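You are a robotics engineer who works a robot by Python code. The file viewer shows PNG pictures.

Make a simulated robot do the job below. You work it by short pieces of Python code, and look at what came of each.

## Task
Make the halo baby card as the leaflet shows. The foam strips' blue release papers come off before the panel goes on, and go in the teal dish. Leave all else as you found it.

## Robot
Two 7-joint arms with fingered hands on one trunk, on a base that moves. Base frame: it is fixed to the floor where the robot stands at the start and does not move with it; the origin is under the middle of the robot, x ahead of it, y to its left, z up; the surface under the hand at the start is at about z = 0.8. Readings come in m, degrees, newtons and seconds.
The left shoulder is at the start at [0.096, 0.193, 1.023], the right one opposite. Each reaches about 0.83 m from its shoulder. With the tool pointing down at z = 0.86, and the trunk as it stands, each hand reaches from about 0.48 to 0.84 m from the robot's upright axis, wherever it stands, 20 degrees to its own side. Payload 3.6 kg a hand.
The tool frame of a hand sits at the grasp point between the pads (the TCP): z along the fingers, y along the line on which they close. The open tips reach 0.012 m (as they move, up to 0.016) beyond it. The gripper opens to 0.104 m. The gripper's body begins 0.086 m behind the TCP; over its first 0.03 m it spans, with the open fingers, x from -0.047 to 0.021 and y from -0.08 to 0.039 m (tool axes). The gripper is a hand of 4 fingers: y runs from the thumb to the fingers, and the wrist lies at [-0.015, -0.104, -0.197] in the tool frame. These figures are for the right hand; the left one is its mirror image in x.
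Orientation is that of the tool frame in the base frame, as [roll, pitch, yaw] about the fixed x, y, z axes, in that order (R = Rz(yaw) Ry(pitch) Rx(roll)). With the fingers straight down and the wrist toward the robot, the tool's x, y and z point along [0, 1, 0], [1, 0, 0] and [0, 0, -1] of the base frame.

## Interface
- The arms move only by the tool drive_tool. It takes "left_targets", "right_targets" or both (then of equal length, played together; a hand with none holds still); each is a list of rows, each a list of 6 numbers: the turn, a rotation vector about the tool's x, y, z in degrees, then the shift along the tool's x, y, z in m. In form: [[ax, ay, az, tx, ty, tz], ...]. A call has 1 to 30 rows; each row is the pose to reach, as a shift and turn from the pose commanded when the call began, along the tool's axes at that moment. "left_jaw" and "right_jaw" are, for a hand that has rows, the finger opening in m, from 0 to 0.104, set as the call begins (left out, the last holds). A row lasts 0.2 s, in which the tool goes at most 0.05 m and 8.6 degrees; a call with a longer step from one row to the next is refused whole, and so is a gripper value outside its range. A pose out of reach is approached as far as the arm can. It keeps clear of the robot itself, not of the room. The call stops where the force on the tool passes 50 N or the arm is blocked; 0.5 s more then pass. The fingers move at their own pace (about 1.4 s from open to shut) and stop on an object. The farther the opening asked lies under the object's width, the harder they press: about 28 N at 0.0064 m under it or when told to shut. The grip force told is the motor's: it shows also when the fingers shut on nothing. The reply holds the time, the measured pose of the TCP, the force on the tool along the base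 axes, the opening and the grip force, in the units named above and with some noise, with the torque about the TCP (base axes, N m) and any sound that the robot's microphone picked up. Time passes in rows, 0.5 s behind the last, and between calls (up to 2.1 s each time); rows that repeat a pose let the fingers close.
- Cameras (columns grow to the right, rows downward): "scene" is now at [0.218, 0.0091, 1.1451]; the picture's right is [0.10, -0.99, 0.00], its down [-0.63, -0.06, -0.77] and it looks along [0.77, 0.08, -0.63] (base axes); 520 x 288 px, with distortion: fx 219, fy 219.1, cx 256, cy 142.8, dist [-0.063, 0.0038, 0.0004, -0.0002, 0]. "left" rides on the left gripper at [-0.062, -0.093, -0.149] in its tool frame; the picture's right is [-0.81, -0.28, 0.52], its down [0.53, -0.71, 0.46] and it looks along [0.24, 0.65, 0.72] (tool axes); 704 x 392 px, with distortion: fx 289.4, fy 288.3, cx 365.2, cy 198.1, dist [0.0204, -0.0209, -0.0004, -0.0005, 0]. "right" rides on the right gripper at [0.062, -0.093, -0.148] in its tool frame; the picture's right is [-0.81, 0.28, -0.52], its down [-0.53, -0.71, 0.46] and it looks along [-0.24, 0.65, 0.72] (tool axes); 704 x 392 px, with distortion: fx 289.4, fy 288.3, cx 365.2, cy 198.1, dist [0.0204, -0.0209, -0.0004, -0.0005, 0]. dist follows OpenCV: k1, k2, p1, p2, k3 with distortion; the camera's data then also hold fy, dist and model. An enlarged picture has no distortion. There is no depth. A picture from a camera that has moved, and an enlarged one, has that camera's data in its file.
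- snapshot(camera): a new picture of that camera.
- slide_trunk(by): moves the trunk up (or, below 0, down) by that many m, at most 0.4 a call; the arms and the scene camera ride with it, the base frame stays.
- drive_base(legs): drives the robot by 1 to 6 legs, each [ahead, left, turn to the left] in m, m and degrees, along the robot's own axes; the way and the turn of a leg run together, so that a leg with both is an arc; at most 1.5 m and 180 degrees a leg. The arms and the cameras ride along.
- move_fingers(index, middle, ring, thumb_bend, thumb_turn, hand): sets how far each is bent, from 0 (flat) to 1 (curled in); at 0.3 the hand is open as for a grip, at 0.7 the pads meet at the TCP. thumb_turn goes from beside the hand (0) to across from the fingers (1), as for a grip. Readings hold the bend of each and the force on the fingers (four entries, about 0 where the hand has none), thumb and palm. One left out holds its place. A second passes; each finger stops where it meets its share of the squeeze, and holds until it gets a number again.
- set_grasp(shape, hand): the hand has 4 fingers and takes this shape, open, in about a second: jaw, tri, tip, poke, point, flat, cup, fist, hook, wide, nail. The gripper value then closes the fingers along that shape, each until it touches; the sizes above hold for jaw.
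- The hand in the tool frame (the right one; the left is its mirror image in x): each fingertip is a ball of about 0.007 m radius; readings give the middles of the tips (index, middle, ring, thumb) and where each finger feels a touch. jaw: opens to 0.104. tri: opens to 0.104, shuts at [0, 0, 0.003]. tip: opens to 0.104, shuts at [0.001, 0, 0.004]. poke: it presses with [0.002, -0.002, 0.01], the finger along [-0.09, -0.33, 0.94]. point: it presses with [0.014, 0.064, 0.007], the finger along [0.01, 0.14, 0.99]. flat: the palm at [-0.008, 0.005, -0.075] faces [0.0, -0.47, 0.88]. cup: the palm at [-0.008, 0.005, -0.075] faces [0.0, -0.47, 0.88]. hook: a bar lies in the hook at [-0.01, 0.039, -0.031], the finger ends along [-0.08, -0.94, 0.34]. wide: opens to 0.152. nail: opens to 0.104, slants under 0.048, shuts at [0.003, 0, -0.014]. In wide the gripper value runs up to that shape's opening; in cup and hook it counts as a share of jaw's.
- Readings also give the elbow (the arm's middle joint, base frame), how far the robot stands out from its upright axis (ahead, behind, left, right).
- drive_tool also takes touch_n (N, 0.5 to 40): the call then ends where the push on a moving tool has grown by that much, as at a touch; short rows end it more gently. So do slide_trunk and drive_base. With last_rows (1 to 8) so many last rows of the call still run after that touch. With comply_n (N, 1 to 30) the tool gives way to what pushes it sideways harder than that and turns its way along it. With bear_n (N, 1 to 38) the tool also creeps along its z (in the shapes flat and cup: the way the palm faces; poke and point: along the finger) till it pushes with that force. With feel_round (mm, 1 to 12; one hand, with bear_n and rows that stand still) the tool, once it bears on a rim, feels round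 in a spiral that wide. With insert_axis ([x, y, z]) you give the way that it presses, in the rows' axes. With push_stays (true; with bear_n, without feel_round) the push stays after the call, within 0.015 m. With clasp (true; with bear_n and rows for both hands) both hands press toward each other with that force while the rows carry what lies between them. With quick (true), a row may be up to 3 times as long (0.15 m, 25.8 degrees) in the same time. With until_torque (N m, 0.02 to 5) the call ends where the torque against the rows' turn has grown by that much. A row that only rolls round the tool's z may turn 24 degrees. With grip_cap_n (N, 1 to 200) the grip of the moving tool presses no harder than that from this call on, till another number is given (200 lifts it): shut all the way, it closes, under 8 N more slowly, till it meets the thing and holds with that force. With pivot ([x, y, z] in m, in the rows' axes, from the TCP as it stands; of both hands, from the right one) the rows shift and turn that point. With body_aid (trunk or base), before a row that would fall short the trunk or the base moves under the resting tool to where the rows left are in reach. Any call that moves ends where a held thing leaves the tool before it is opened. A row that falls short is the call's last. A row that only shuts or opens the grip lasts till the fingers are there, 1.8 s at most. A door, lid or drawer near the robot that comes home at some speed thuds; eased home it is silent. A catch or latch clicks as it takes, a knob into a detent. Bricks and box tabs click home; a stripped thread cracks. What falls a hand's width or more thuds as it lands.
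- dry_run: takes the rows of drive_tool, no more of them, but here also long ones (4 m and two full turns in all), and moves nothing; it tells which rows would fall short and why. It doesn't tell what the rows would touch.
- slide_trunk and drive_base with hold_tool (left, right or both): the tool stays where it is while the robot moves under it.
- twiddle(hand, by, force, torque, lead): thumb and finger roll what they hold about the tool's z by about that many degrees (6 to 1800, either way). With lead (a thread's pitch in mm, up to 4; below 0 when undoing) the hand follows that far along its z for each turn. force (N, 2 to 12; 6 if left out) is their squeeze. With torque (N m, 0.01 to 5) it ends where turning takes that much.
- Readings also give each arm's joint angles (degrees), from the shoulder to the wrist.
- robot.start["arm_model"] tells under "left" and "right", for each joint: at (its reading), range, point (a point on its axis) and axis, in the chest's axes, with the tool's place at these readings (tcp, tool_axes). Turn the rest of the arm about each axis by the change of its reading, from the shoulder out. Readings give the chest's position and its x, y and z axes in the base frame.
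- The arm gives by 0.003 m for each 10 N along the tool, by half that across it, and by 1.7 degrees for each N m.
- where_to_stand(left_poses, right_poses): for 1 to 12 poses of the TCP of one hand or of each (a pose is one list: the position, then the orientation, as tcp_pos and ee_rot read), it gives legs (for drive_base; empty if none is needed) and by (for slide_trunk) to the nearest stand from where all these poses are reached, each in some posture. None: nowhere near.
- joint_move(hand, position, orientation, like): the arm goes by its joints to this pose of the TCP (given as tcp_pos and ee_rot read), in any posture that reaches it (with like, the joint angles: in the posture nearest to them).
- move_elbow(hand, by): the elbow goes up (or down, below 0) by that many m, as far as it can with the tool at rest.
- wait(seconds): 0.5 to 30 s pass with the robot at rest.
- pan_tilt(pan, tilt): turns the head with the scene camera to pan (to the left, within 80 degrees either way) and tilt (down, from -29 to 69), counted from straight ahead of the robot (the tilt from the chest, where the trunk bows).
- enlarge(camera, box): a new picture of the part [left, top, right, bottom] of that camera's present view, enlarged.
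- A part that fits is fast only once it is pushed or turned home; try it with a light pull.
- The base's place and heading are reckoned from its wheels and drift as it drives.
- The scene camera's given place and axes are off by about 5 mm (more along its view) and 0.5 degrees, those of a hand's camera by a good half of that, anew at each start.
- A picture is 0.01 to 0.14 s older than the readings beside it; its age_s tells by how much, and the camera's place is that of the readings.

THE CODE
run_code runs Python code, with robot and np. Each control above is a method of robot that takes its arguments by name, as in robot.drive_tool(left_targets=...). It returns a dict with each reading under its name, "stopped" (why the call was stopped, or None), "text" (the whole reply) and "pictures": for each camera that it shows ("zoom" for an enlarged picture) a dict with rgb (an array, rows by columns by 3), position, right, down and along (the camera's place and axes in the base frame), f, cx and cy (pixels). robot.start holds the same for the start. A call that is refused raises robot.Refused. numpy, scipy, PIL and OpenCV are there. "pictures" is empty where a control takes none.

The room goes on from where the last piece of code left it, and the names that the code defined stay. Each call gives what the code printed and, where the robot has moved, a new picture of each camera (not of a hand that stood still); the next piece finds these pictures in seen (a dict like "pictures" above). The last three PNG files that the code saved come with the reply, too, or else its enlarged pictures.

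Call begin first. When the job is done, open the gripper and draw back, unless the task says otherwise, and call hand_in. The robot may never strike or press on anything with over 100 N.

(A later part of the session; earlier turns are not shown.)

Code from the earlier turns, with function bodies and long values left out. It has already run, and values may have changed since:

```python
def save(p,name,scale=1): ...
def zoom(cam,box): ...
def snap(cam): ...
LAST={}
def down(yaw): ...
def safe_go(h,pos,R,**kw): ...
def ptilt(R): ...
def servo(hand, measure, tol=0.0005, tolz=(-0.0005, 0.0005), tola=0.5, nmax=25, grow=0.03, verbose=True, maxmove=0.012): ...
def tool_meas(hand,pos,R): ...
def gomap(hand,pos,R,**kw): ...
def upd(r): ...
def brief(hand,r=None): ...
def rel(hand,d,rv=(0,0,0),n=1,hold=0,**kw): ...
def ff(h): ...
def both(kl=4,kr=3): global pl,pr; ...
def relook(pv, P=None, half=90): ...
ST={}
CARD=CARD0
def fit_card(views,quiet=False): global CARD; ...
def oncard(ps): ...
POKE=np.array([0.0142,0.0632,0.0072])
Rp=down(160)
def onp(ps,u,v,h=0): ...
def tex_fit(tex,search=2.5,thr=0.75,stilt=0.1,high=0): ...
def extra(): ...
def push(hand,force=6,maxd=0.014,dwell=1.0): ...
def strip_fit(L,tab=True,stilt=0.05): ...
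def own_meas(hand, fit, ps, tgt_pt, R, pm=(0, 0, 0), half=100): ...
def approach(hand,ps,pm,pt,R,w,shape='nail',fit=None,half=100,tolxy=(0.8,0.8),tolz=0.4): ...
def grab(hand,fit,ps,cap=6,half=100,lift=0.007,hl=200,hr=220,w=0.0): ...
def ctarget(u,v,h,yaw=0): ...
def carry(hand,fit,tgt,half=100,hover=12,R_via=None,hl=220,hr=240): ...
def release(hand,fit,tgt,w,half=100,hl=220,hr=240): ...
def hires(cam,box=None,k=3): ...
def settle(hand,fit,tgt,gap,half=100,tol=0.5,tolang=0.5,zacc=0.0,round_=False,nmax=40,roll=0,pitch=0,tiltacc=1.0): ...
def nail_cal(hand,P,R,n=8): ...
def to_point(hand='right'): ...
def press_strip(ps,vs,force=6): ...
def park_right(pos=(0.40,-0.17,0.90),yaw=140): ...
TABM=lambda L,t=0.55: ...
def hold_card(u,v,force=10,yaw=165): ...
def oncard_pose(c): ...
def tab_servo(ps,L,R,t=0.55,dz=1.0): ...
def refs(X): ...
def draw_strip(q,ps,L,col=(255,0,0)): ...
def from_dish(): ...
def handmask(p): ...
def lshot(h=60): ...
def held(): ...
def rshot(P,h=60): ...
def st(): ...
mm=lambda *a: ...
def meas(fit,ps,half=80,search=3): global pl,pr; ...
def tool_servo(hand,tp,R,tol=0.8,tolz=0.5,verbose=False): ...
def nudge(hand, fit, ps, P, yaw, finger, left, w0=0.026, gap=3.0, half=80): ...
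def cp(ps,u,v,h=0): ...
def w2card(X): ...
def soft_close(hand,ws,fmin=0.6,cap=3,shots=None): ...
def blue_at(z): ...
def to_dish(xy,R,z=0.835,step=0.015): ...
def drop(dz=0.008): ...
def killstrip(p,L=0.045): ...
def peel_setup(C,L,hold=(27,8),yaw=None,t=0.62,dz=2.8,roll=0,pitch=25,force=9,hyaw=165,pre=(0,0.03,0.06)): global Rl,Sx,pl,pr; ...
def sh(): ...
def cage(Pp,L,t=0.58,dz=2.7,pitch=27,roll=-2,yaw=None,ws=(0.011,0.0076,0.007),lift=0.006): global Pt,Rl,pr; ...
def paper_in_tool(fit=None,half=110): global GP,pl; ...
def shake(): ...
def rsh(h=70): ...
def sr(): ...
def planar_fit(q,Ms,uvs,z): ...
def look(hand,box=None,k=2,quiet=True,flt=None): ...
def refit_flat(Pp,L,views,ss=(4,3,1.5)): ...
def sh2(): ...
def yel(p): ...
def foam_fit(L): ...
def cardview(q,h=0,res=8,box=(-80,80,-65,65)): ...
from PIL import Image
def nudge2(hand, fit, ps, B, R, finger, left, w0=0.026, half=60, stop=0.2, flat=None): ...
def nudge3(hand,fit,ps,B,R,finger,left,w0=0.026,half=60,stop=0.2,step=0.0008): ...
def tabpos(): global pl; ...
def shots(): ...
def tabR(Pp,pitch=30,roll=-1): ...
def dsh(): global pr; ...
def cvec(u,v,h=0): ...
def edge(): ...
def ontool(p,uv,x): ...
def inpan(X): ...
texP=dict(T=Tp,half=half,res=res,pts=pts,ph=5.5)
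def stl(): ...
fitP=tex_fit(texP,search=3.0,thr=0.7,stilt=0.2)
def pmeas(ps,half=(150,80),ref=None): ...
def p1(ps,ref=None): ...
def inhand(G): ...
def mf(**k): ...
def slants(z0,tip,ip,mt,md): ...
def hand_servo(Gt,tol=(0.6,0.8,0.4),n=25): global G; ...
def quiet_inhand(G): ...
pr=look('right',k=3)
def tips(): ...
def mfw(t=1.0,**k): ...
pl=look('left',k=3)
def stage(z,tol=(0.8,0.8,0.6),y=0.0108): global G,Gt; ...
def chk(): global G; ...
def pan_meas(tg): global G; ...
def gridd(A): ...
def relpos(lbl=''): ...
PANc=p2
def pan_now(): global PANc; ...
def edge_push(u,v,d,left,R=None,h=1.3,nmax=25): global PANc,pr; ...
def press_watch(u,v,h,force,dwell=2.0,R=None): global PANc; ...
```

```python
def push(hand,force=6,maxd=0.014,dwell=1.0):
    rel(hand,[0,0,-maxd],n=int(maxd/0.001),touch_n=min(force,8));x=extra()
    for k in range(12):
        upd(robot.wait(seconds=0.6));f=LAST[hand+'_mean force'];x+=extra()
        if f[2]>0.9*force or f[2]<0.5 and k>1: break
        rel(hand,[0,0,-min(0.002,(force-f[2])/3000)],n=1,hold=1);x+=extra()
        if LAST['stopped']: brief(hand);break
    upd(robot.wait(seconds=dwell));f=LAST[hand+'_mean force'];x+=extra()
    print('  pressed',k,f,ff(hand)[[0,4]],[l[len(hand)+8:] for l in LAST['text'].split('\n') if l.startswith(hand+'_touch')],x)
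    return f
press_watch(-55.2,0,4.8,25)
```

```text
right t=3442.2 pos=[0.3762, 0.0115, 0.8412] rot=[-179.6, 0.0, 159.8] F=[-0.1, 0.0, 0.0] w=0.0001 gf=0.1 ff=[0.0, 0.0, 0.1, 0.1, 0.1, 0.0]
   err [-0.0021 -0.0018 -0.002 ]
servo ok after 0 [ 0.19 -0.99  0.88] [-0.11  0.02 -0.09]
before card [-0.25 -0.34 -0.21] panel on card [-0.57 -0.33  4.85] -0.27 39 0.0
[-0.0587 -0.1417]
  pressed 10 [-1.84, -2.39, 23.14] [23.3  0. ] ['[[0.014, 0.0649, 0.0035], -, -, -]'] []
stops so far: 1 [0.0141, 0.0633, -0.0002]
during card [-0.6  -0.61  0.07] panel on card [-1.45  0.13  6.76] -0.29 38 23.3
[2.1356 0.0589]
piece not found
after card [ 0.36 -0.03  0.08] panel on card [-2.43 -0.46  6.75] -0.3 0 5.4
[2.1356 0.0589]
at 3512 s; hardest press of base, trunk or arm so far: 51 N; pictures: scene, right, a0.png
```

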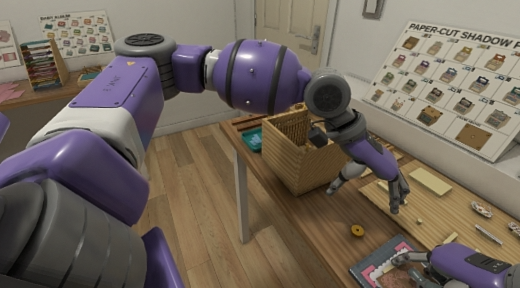

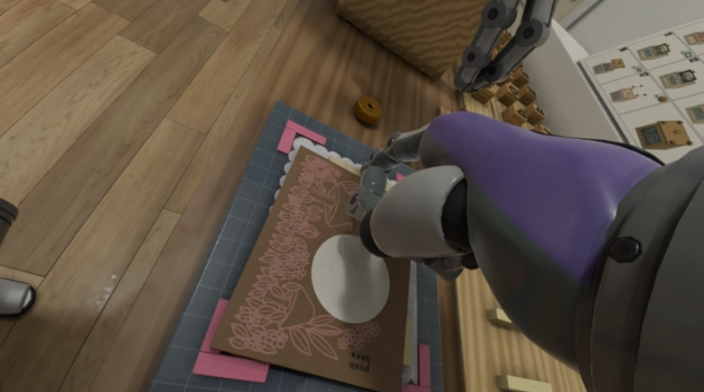

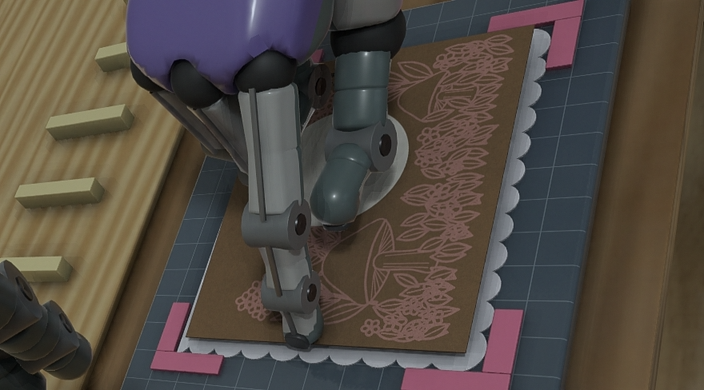

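```python
upd(robot.wait(seconds=0.5));brief('right');print(LAST.get('right_touch'))
both(3,3);c=pr['tcp'];print(CARD[1].T@(c[0]+c[1]@POKE-CARD[0])*1000)
vs=[relook(pl,CARD[0],140),relook(pr,CARD[0],150)];save(vs[0],'a0.png');save(vs[1],'a1.png')
```

```text
right t=3515.0 pos=[0.3821, 0.0162, 0.8224] rot=[179.8, -0.3, 160.3] F=[-0.05, 0.09, 0.63] w=0.0956 gf=0.1 ff=[0.7, 0.1, 0.0, 0.0, 0.1, 0.1]
[[0.0137, 0.0621, 0.0065], None, None, None]
[-59.0542   1.9108   4.4346]
at 3528 s; hardest press of base, trunk or arm so far: 51 N; pictures: scene, a0.png, a1.png
```

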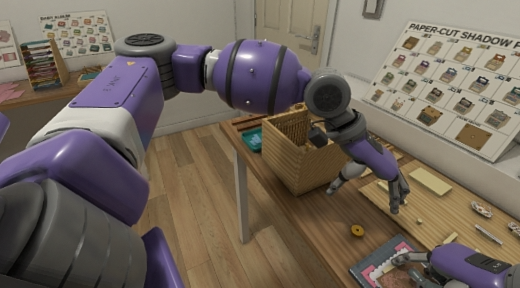

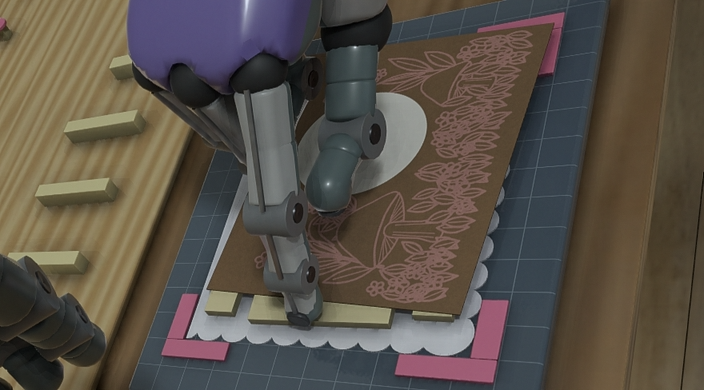

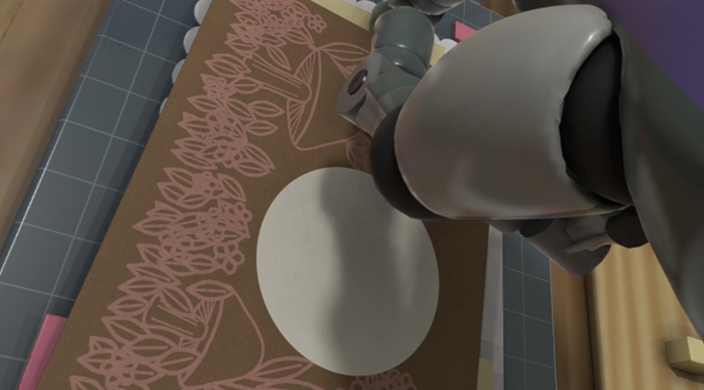

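```python
rel('right',[0,0,0.01],n=4);rel('right',[0,0,0.035],n=3);brief('right')
safe_go('right',[0.40,-0.15,0.88],down(150))
both(4,4);fit_card([pl,pr]);vs=[relook(pl,CARD[0],140),relook(pr,CARD[0],140)]
best=None
for yw in (-3,-6,-9):
    try:
        p2,n,e=tex_fit(texP,search=8.0,thr=0.7,stilt=0.05)(vs,ctarget(11,-6,4.8,yw));print(yw,oncard(p2),n,e)
        if best is None or n>best[1]: best=(p2,n)
    except Exception as ex: print(ex)
p2,n,e=fitP(vs,best[0],1.5);print(oncard(p2),ptilt(p2[1]),n,e);PANc=p2
Image.fromarray(gridd(cardview(vs[0],4.0))).save('a0.png');save(vs[1],'a1.png')
```

```text
right t=3532.2 pos=[0.3812, 0.0148, 0.8683] rot=[180.0, -0.2, 160.2] F=[0.4, 1.1, 0.3] w=0.0001 gf=0.1 ff=[0.0, 0.0, 0.0, 0.0, 0.0, 0.0]
card pos [0.3798 0.0223 0.8111] card [-0.22 -0.18] z-card -0.06 yaw-card 0.04 tilt [-0. -0.] 21 0.12
-3 (array([10.3587, -5.5148,  4.7626]), np.float64(-4.792996496296943)) 70 0.16832203038455873
-6 (array([10.3589, -5.5128,  4.7627]), np.float64(-4.793514168120569)) 70 0.16737573258741634
-9 (array([10.3598, -5.5107,  4.7607]), np.float64(-4.7918208033015)) 70 0.16423904615874108
(array([10.3589, -5.515 ,  4.7624]), np.float64(-4.7971407115500595)) [-0.0326 -0.0671] 70 0.16684403743960274
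at 3560 s; hardest press of base, trunk or arm so far: 51 N; pictures: scene, right, a0.png, a1.png
```

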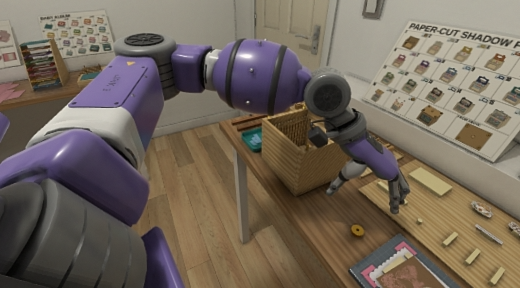

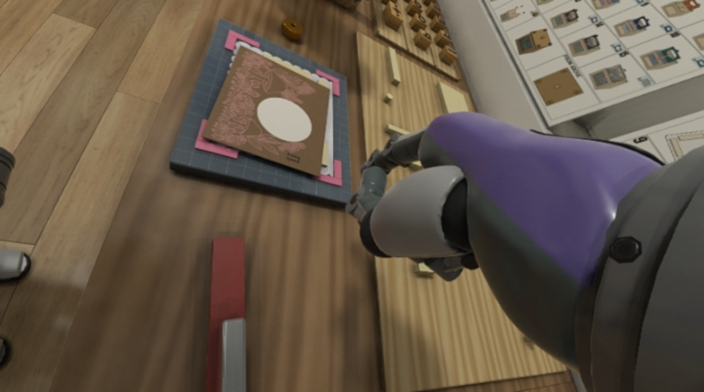

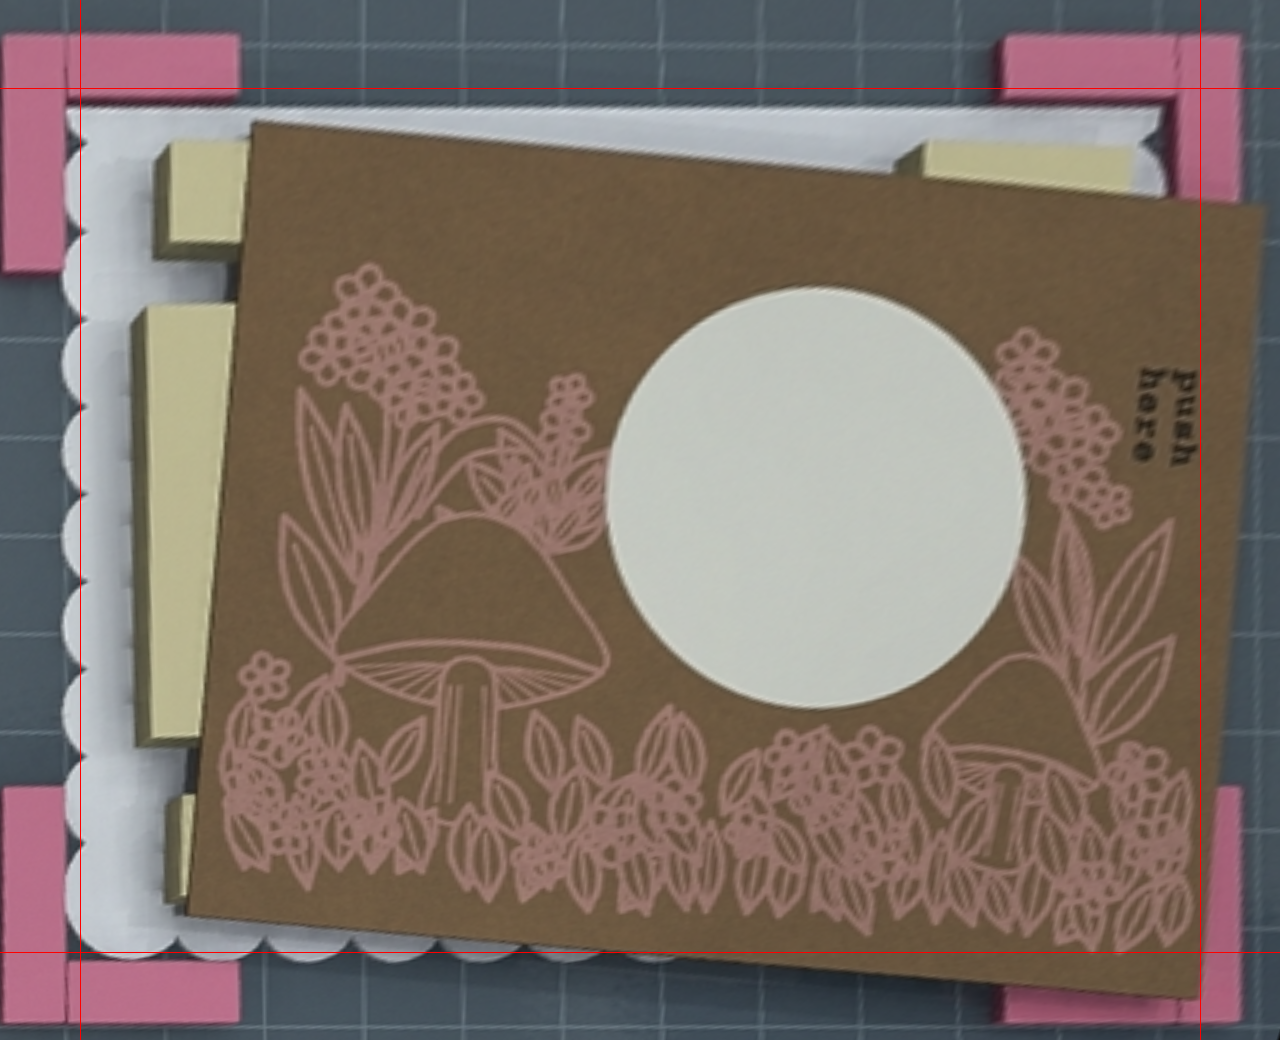

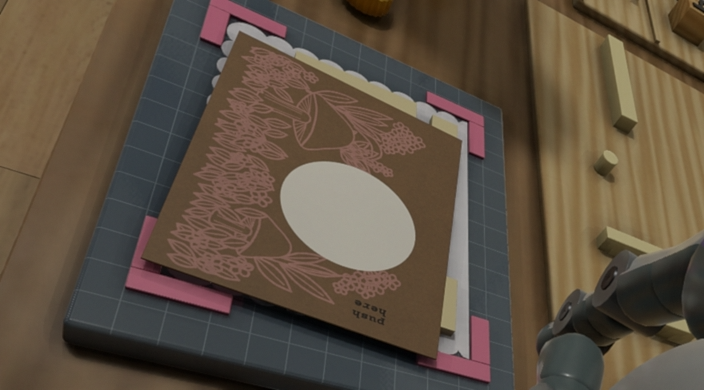

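```python
def side_test(u,v,d,fmax=1.5,maxd=7,R=None,h=1.2):
    R=Rp if R is None else R;d=np.array(d,float)
    P=onp(CARD,u,v,h);tp=P-R@POKE
    gomap('right',tp+[0,0,0.03],R);gomap('right',tp+[0,0,0.009],R);tool_servo('right',tp,R,tol=1.0,tolz=0.5)
    for i in range(16):
        c=look('right')['tcp'];t_=(CARD[1].T@(c[0]+c[1]@POKE-CARD[0])*1000);print(i,t_.round(1),ff('right')[0],LAST['right_force'],LAST.get('right_touch',[None])[0])
        if ff('right')[0]>fmax or (t_[:2]-[u,v])@d>maxd: break
        side=np.array([u,v])-t_[:2];side-=d*(side@d);dz=np.clip((h-t_[2])*0.5,-0.4,0.6)
        rel('right',CARD[1]@np.r_[d*0.8+side*0.4,dz]*0.001,n=1,hold=1)
    rel('right',CARD[1]@np.r_[-d*0.004,0.001],n=2);rel('right',[0,0,0.03],n=4)
side_test(48.5,56,(0,-1),maxd=6.5)
side_test(-68,41,(1,0),maxd=6.5) if False else side_test(-47,57,(0,-1),maxd=1) if False else None
safe_go('right',[0.40,-0.15,0.88],down(150))
both(4,4);fit_card([pl,pr]);vs=[relook(pl,CARD[0],140),relook(pr,CARD[0],140)];p2,n,e=fitP(vs,PANc);print(oncard(p2),n)
Image.fromarray(gridd(cardview(vs[0],4.0))).save('a0.png')
```

```text
servo ok after 3 [ 0.92 -0.03 -0.2 ] [ 0.32 -0.4   0.33]
0 [49.1 55.6  1.2] 1.2 [0.3, 0.8, 1.4] [0.0144, 0.0635, 0.0062]
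1 [48.4 54.3  1.5] 1.3 [0.7, 0.5, 1.0] [0.0124, 0.0616, 0.0061]
2 [48.7 54.3  1.4] 0.9 [-0.2, 0.5, 1.2] [0.0137, 0.0631, 0.0057]
3 [48.  53.1  1.3] 0.5 [-0.3, 0.1, 0.2] [0.0126, 0.0632, 0.0057]
4 [47.7 52.8  1.1] 1.0 [1.1, -1.1, 0.5] [0.0128, 0.0626, 0.0048]
5 [48.7 51.8  0.6] 1.6 [-0.2, 1.6, 1.6] [0.0132, 0.0631, 0.0047]
card pos [0.3795 0.0224 0.8112] card [-0.23 -0.5 ] z-card -0.05 yaw-card 0.01 tilt [-0. -0.] 20 0.1
(array([10.3722, -5.5078,  4.7408]), np.float64(-4.817737362891458)) 70
at 3650 s; hardest press of base, trunk or arm so far: 51 N; pictures: scene, a0.png
```

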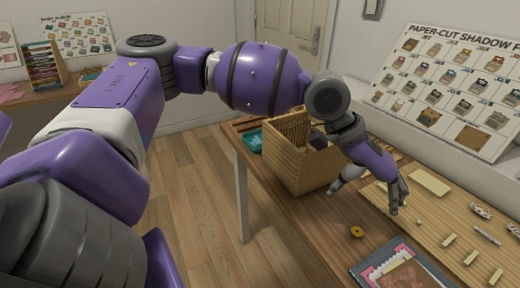

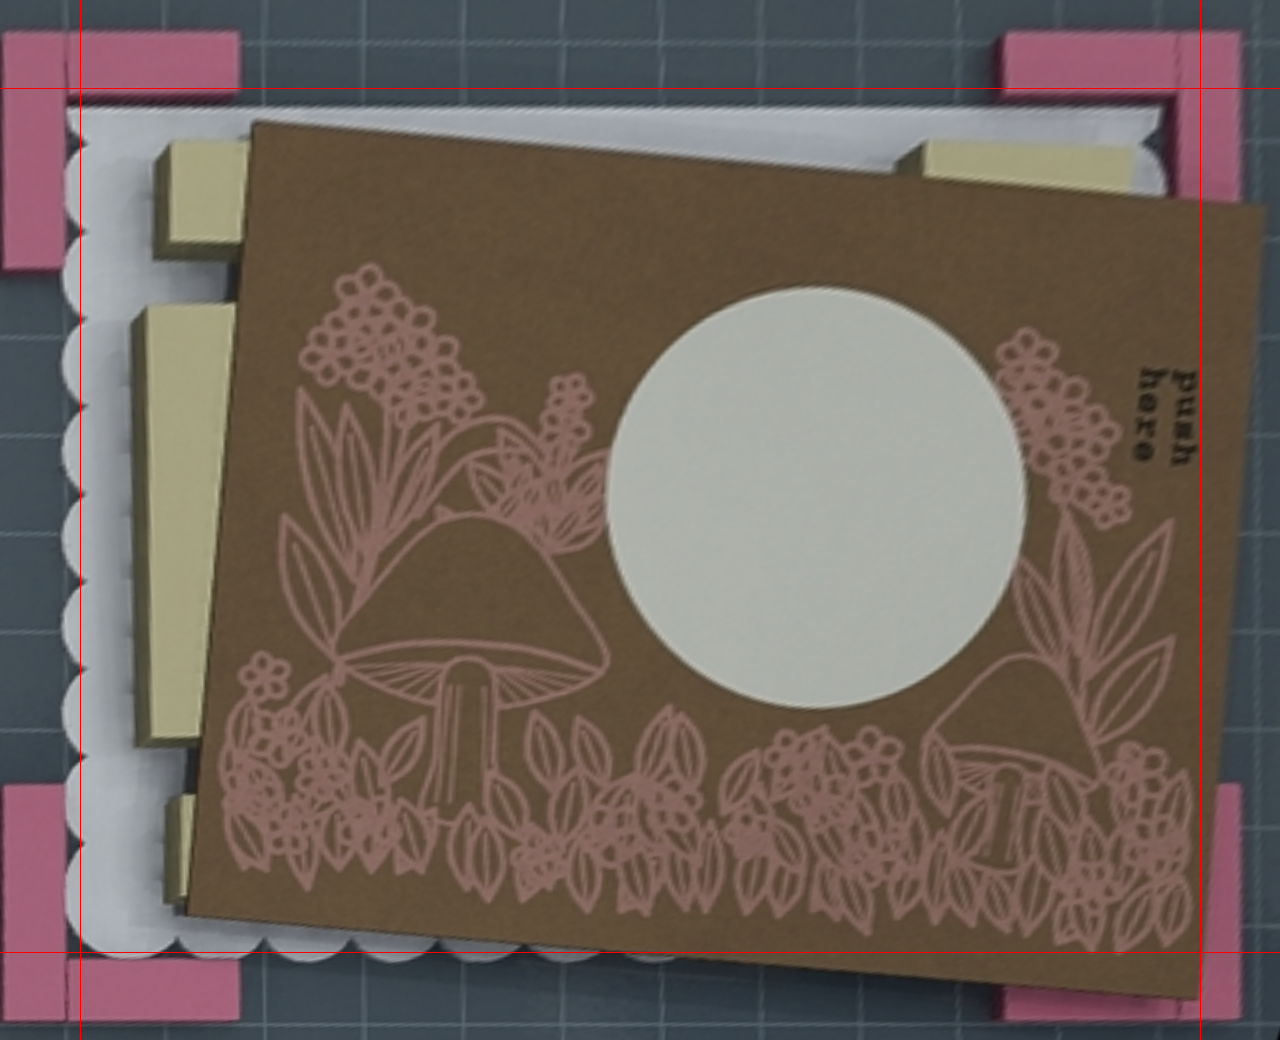

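```python
def edge_push(u,v,d,left,R=None,h=1.3,nmax=40,smax=1.5):
    global PANc,pr
    R=Rp if R is None else R;d=np.array(d,float)
    P=onp(CARD,u,v,h);tp=P-R@POKE
    gomap('right',tp+[0,0,0.03],R);gomap('right',tp+[0,0,0.009],R);tool_servo('right',tp,R,tol=1.0,tolz=0.5)
    both(3,3);PANc=tex_fit(texP,search=4.0,thr=0.7,stilt=0.05)([relook(pl,PANc[0],130),relook(pr,PANc[0],130)],PANc)[0]
    PANc=relpos('start');o0=oncard(PANc);o0=np.r_[o0[0][:2],o0[1]]
    def now():
        fit_card([relook(pl,CARD[0],130)],quiet=True);return pan_now()
    b=now()-o0
    for i in range(nmax):
        o=now()-b;l=left(o);c=look('right')['tcp'];t_=(CARD[1].T@(c[0]+c[1]@POKE-CARD[0])*1000);print(i,t_.round(1),o.round(2),round(l,2),ff('right')[0])
        if l<0.35 or ff('right')[0]>0.9: break
        side=np.array([u,v])-t_[:2];side-=d*(side@d);dz=np.clip((h-t_[2])*0.5,-0.4,0.6);s=min(smax,max(0.4,l*0.35))+min(0,dz)*0.5
        rel('right',CARD[1]@np.r_[d*s+side*0.4,dz]*0.001,n=1,hold=1)
    rel('right',CARD[1]@np.r_[-d*0.003,0.001],n=2);rel('right',[0,0,0.03],n=4);PANc=relpos('after')
edge_push(86,16,(-1,0),lambda o:o[0]-1.5)
```

```text
right t=3652.8 pos=[0.3741, -0.1307, 0.8474] rot=[-179.9, 0.2, 160.1] F=[-0.3, -0.1, 1.3] w=0.0002 gf=0.0 ff=[0.0, 0.1, 0.0, 0.0, 0.1, 0.0]
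   err [-0.002  -0.0015 -0.0022]
servo ok after 1 [ 0.09 -0.45 -0.12] [ 0.22  0.29 -0.02]
start card [-0.29 -0.54 -0.01] panel on card [10.39 -5.45  4.69] -4.79 70 0.0
0 [86.  15.5  1.5] [10.43 -5.45 -4.78] 8.93 0.0
1 [83.9 15.3  1.2] [10.43 -5.45 -4.78] 8.93 0.1
2 [83.  15.9  1.4] [10.43 -5.47 -4.78] 8.93 0.1
3 [81.8 16.4  1.4] [10.43 -5.47 -4.78] 8.93 0.1
4 [79.9 17.3  1.4] [ 9.08 -5.58 -3.99] 7.58 0.0
5 [78.5 16.9  1.4] [ 7.96 -5.71 -3.5 ] 6.46 0.0
6 [76.5 16.6  1.2] [ 6.34 -5.84 -2.8 ] 4.84 0.0
7 [75.7 16.9  1.1] [ 5.62 -5.97 -2.37] 4.12 0.0
8 [73.9 16.4  1.3] [ 4.03 -6.23 -1.84] 2.53 0.0
9 [73.3 15.6  1.1] [ 3.64 -6.32 -1.77] 2.14 0.1
10 [73.3 15.6  1.1] [ 3.62 -6.35 -1.77] 2.12 0.1
11 [71.6 16.5  1.3] [ 2.2  -6.48 -0.93] 0.7 0.1
12 [71.1 15.6  2.3] [ 1.88 -6.53 -0.84] 0.38 0.0
13 [71.7 16.4  1.2] [ 1.85 -6.53 -0.84] 0.35 0.2
after card [-0.33 -0.52 -0.01] panel on card [ 2.03 -6.45  4.63] -0.88 70 0.0
at 3801 s; hardest press of base, trunk or arm so far: 51 N; pictures: scene, right, 13267_zoom.png, 13268_zoom.png, 13269_zoom.png
```

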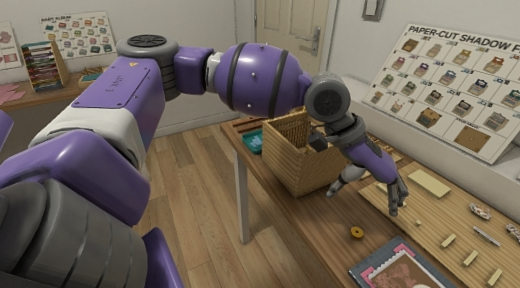

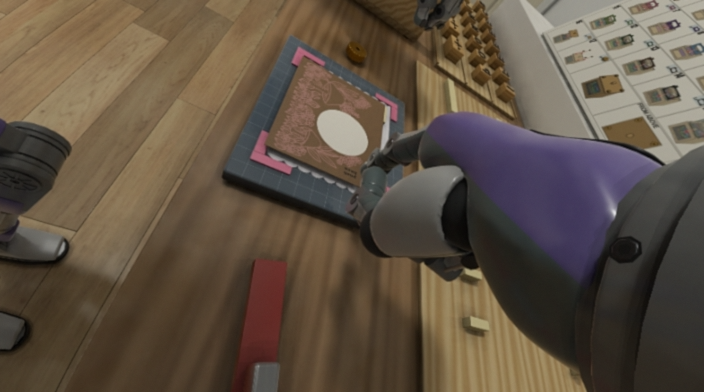

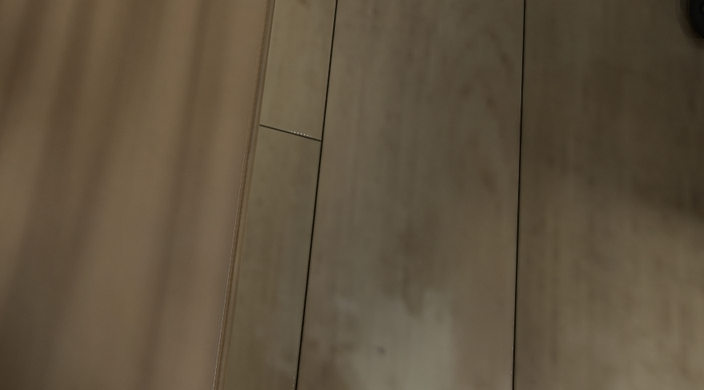

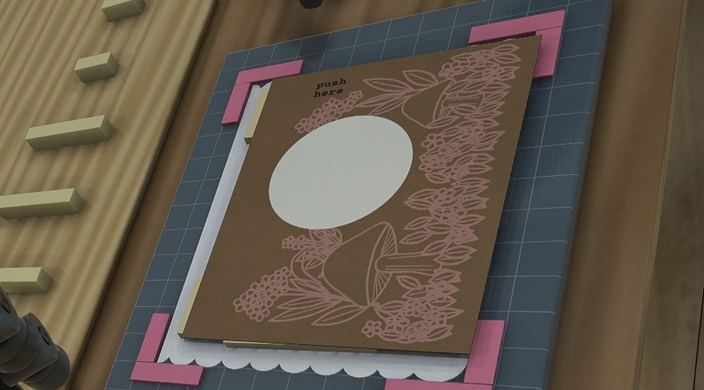

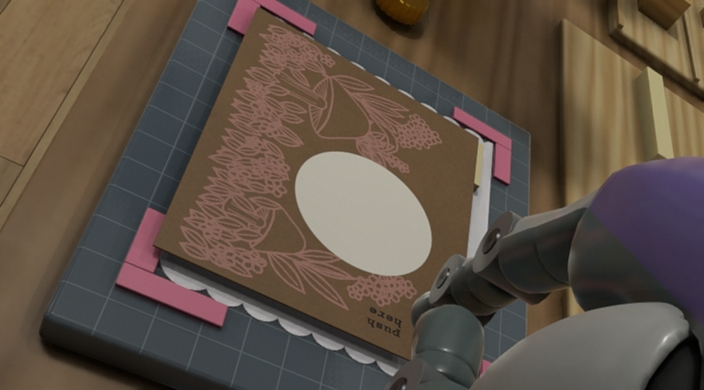

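```python
both(3,3);fit_card([pl,pr],quiet=True);A0=cardview(relook(pl,CARD[0],140),4.0)
side_test(39,57,(0,-1),fmax=2.0,maxd=6.5)
side_test(-38,57,(0,-1),fmax=2.0,maxd=6.5)
safe_go('right',[0.40,-0.15,0.88],down(150))
both(4,4);fit_card([pl,pr]);vs=[relook(pl,CARD[0],140),relook(pr,CARD[0],140)];p2,n,e=fitP(vs,PANc);print(oncard(p2),n);PANc=p2
Image.fromarray(np.vstack([gridd(A0)[60:330],gridd(cardview(vs[0],4.0))[60:330]])).save('a0.png')
```

```text
servo ok after 3 [ 0.33 -0.6  -0.31] [-0.04 -0.06 -0.04]
0 [39.3 56.4  0.8] 0.1 [1.3, 0.0, -0.2] None
1 [38.9 55.6  1. ] 0.4 [-0.2, -0.3, 0.6] None
2 [39.6 54.6  1.2] 0.2 [-0.9, 0.3, 0.4] None
3 [39.1 53.8  1.2] 0.2 [0.1, 0.3, 1.2] None
4 [39.5 52.5  1.2] 0.3 [0.7, 0.9, 1.2] [0.018, 0.0618, 0.0046]
5 [39.2 51.9  1.7] 0.6 [0.4, 0.1, 0.3] [0.0195, 0.0612, 0.0028]
6 [39.1 51.9  1.5] 0.7 [-0.2, 0.1, 0.8] [0.0189, 0.0617, 0.0034]
7 [38.6 51.4  1.6] 1.2 [0.2, 0.0, -0.2] [0.0179, 0.061, 0.0028]
8 [39.1 50.3  2.1] 2.1 [2.6, 0.2, 0.5] [0.0174, 0.0612, 0.0035]
servo ok after 1 [ 0.43 -0.38  0.26] [-0.01  0.02  0.01]
0 [-37.6  56.6   1.5] 0.0 [0.4, 0.1, -1.0] None
1 [-37.6  56.6   1.4] 0.1 [-0.2, 0.5, -0.1] None
2 [-38.   55.8   0.6] 0.3 [0.4, -0.2, -0.5] [0.016, 0.0622, 0.0059]
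3 [-38.5  54.8   1.5] 0.0 [-0.7, 0.1, 0.8] None
4 [-38.3  53.4   0.8] 0.4 [0.4, 0.9, 0.4] [0.0132, 0.0618, 0.0062]
5 [-38.7  52.6   1. ] 0.3 [0.9, 0.4, 0.6] None
6 [-37.8  52.2   1.2] 0.3 [-0.5, 0.6, 0.6] [0.0181, 0.0619, 0.0028]
7 [-38.4  51.5   1.4] 1.0 [0.8, 0.0, 1.4] [0.0179, 0.0608, 0.0042]
8 [-38.2  51.5   1.6] 0.7 [0.4, 1.2, 0.3] [0.0193, 0.0614, 0.0033]
9 [-38.3  50.6   1.1] 2.2 [1.9, -1.1, 0.7] [0.0186, 0.0618, 0.0027]
card pos [0.3795 0.0222 0.8111] card [-0.11 -0.49] z-card -0.05 yaw-card -0.01 tilt [ 0. -0.] 12 0.11
(array([ 1.9545, -6.4665,  4.7553]), np.float64(-0.829647435698595)) 70
at 3994 s; hardest press of base, trunk or arm so far: 51 N; pictures: scene, right, a0.png
```

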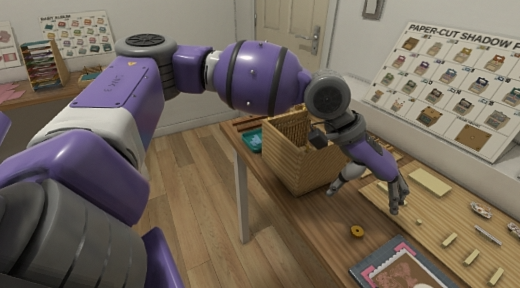

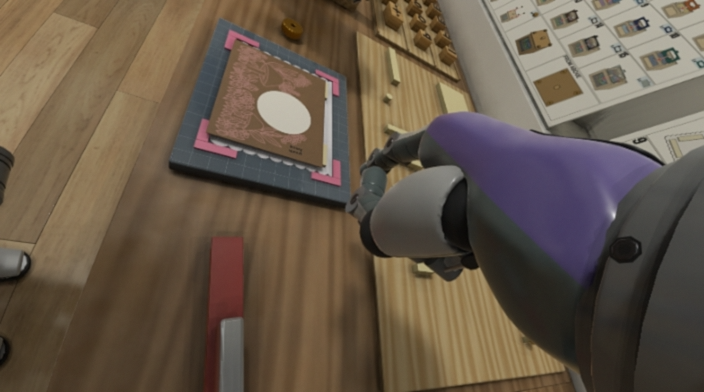

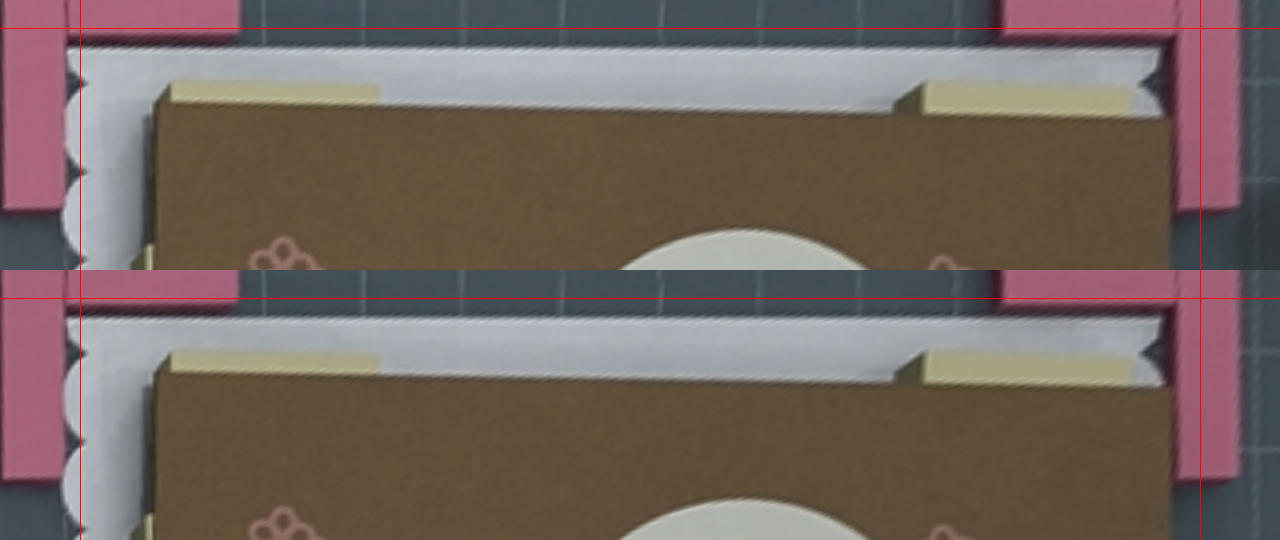

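```python
edge_push(7,-67,(0,1),lambda o:-o[1])
o=oncard(PANc);lev=np.clip(-o[1]/(0.0216*max(o[0][0],0.8)),-22,22);print('lever',lev)
if o[0][0]>0.6: edge_push(63.35+o[0][0]+10,o[0][1]+lev,(-1,0),lambda o:o[0]-0.1)
```

```text
right t=3998.5 pos=[0.3055, -0.0372, 0.8298] rot=[179.8, -0.3, 160.0] F=[-0.3, 1.0, -0.1] w=0.0 gf=0.1 ff=[0.0, 0.0, 0.0, 0.0, 0.1, 0.0]
   err [0.0016 0.0032 0.0011]
servo ok after 2 [0.17 0.01 0.06] [ 0.09 -0.21  0.13]
start card [-0.14 -0.49 -0.07] panel on card [ 2.11 -6.38  4.58] -0.78 34 0.1
0 [  7.  -67.3   1.9] [ 2.09 -6.4  -0.79] 6.4 0.1
1 [  7.6 -66.5   2. ] [ 2.06 -6.38 -0.78] 6.38 0.0
2 [  7.  -64.6   2. ] [ 2.11 -6.42 -0.8 ] 6.42 0.0
3 [  5.9 -63.1   0.8] [ 2.1  -5.33 -0.64] 5.33 0.5
4 [  5.7 -60.7   0.4] [ 1.99 -3.01 -0.37] 3.01 0.2
5 [  5.9 -60.7   1.4] [ 2.   -2.97 -0.36] 2.97 0.1
6 [  6.9 -60.1   1.2] [ 2.   -2.93 -0.35] 2.93 0.1
7 [  6.7 -59.    0.4] [ 1.85 -1.18 -0.23] 1.18 0.1
8 [  7.1 -58.1   1.3] [ 1.85 -0.74 -0.08] 0.74 0.0
9 [  7.2 -58.1   1.3] [ 1.89 -0.76 -0.08] 0.76 0.0
10 [  7.2 -58.1   1.2] [ 1.91 -0.73 -0.08] 0.73 0.0
11 [  9.  -56.9   1.2] [2.31 0.68 0.45] -0.68 0.1
after card [-0.17 -0.56 -0.32] panel on card [1.74 0.19 4.94] 0.29 37 0.1
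lever -7.722967084564475
right t=4142.5 pos=[0.3531, -0.1193, 0.8498] rot=[179.8, 0.2, 160.1] F=[0.7, 0.2, -0.9] w=0.0961 gf=0.0 ff=[0.0, 0.0, 0.0, 0.0, 0.1, 0.0]
   err [-0.001  -0.0038  0.0007]
servo ok after 2 [-0.28  0.07  0.38] [-0.35 -0.05 -0.41]
start card [-0.14 -0.66 -0.08] panel on card [1.65 0.23 4.75] 0.31 66 0.0
0 [75.1 -6.8  0.8] [1.72 0.29 0.29] 1.62 0.0
1 [74.4 -6.5 -0.1] [1.71 0.23 0.29] 1.61 0.2
2 [73.6 -7.2  0.6] [1.76 0.31 0.29] 1.66 0.1
3 [73.6 -7.2  0.6] [1.74 0.27 0.29] 1.64 0.0
4 [73.1 -6.9  1.9] [1.73 0.27 0.29] 1.63 0.0
5 [72.4 -7.8  1.7] [1.74 0.27 0.29] 1.64 0.1
6 [71.  -8.1  1.8] [1.75 0.25 0.29] 1.65 0.0
7 [70.2 -7.8  1.6] [1.06 0.35 0.26] 0.96 0.0
8 [70.2 -7.8  1.6] [1.03 0.37 0.26] 0.93 0.0
9 [70.2 -7.7  1.6] [1.05 0.39 0.26] 0.95 0.0
10 [70.2 -7.7  1.5] [1.02 0.38 0.26] 0.92 0.0
11 [69.4 -7.2  1.5] [0.28 0.51 0.18] 0.18 0.1
after card [-0.17 -0.56 -0.19] panel on card [0.11 0.34 4.81] 0.1 65 0.1
at 4287 s; hardest press of base, trunk or arm so far: 51 N; pictures: scene, right, 13985_zoom.png, 13986_zoom.png, 13987_zoom.png
```

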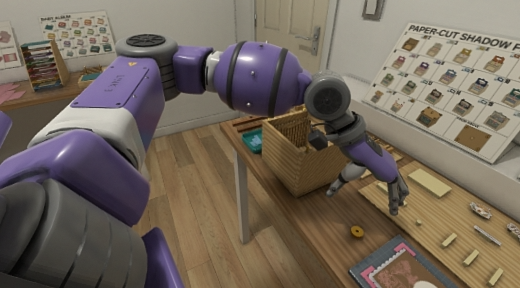

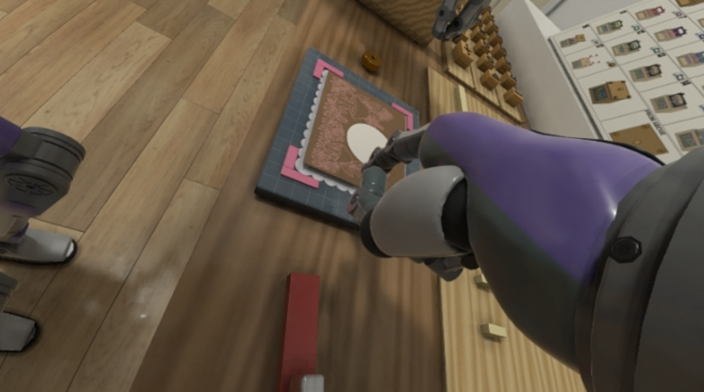

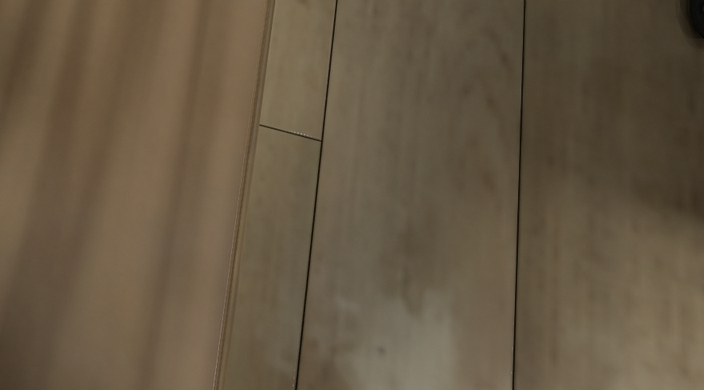

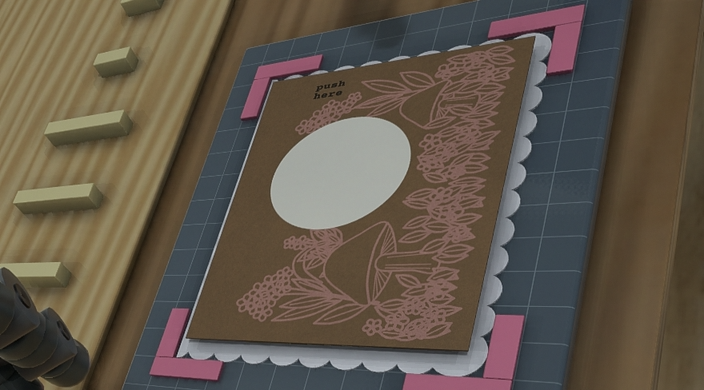

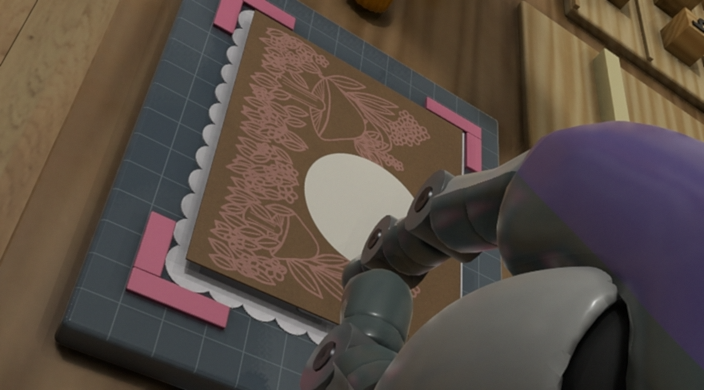

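```python
safe_go('right',[0.40,-0.17,0.88],down(150))
upd(robot.pan_tilt(pan=-3,tilt=-8));s=snap('scene');save(s,'a0.png',2)
print(LAST['head pan, tilt'] if 'head pan, tilt' in LAST else '')
```

```text
right t=4290.6 pos=[0.4015, -0.1717, 0.8821] rot=[179.7, -0.2, 150.4] F=[-0.5, 0.6, 0.4] w=0.0961 gf=0.0 ff=[0.0, 0.0, 0.0, 0.0, 0.0, 0.0]
   err [ 0.0015 -0.0017  0.0021]
[-3.0, -8.0]
at 4293 s; hardest press of base, trunk or arm so far: 51 N; pictures: scene, right, a0.png
```

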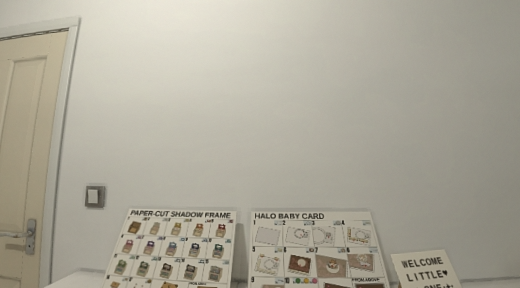

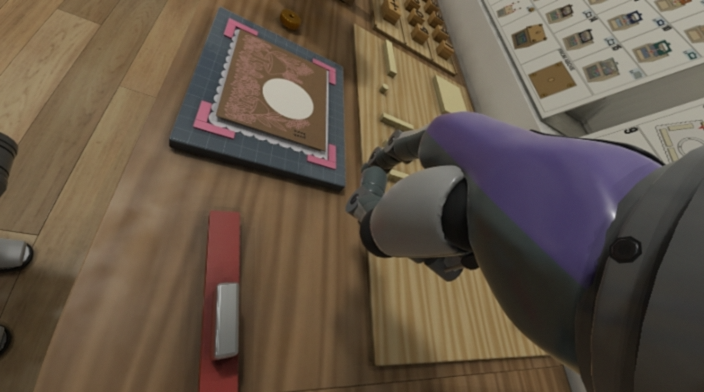

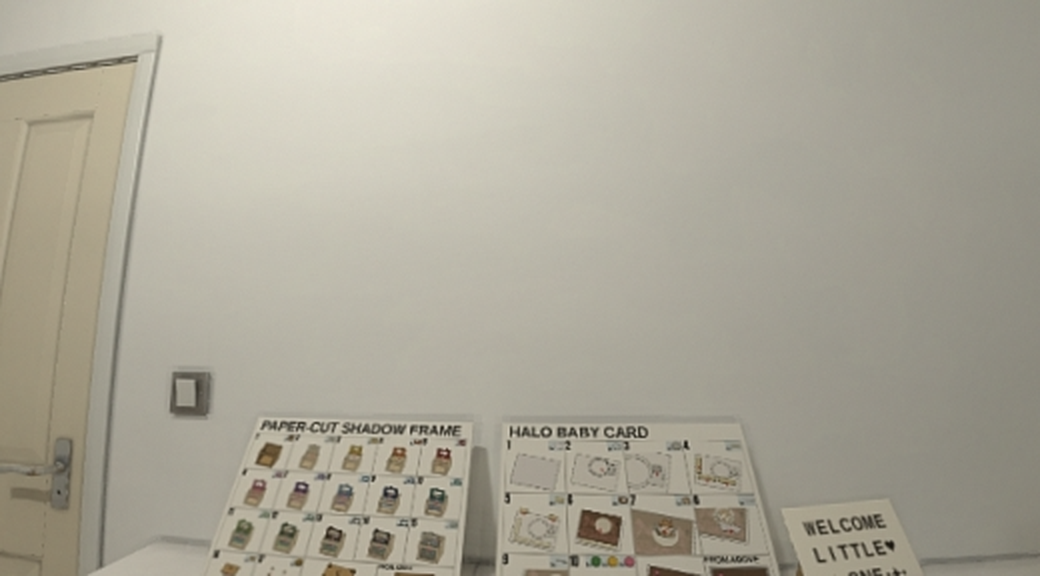

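```python
upd(robot.pan_tilt(pan=-12,tilt=18));s=snap('scene')
z=zoom('scene',[185,95,335,190]);save(z,'a0.png',2)
save(zoom('scene',[205,100,275,150]),'a1.png',2);save(zoom('scene',[205,135,275,185]),'a2.png',2)
```

```text
at 4299 s; hardest press of base, trunk or arm so far: 51 N; pictures: scene, a0.png, a1.png, a2.png
```

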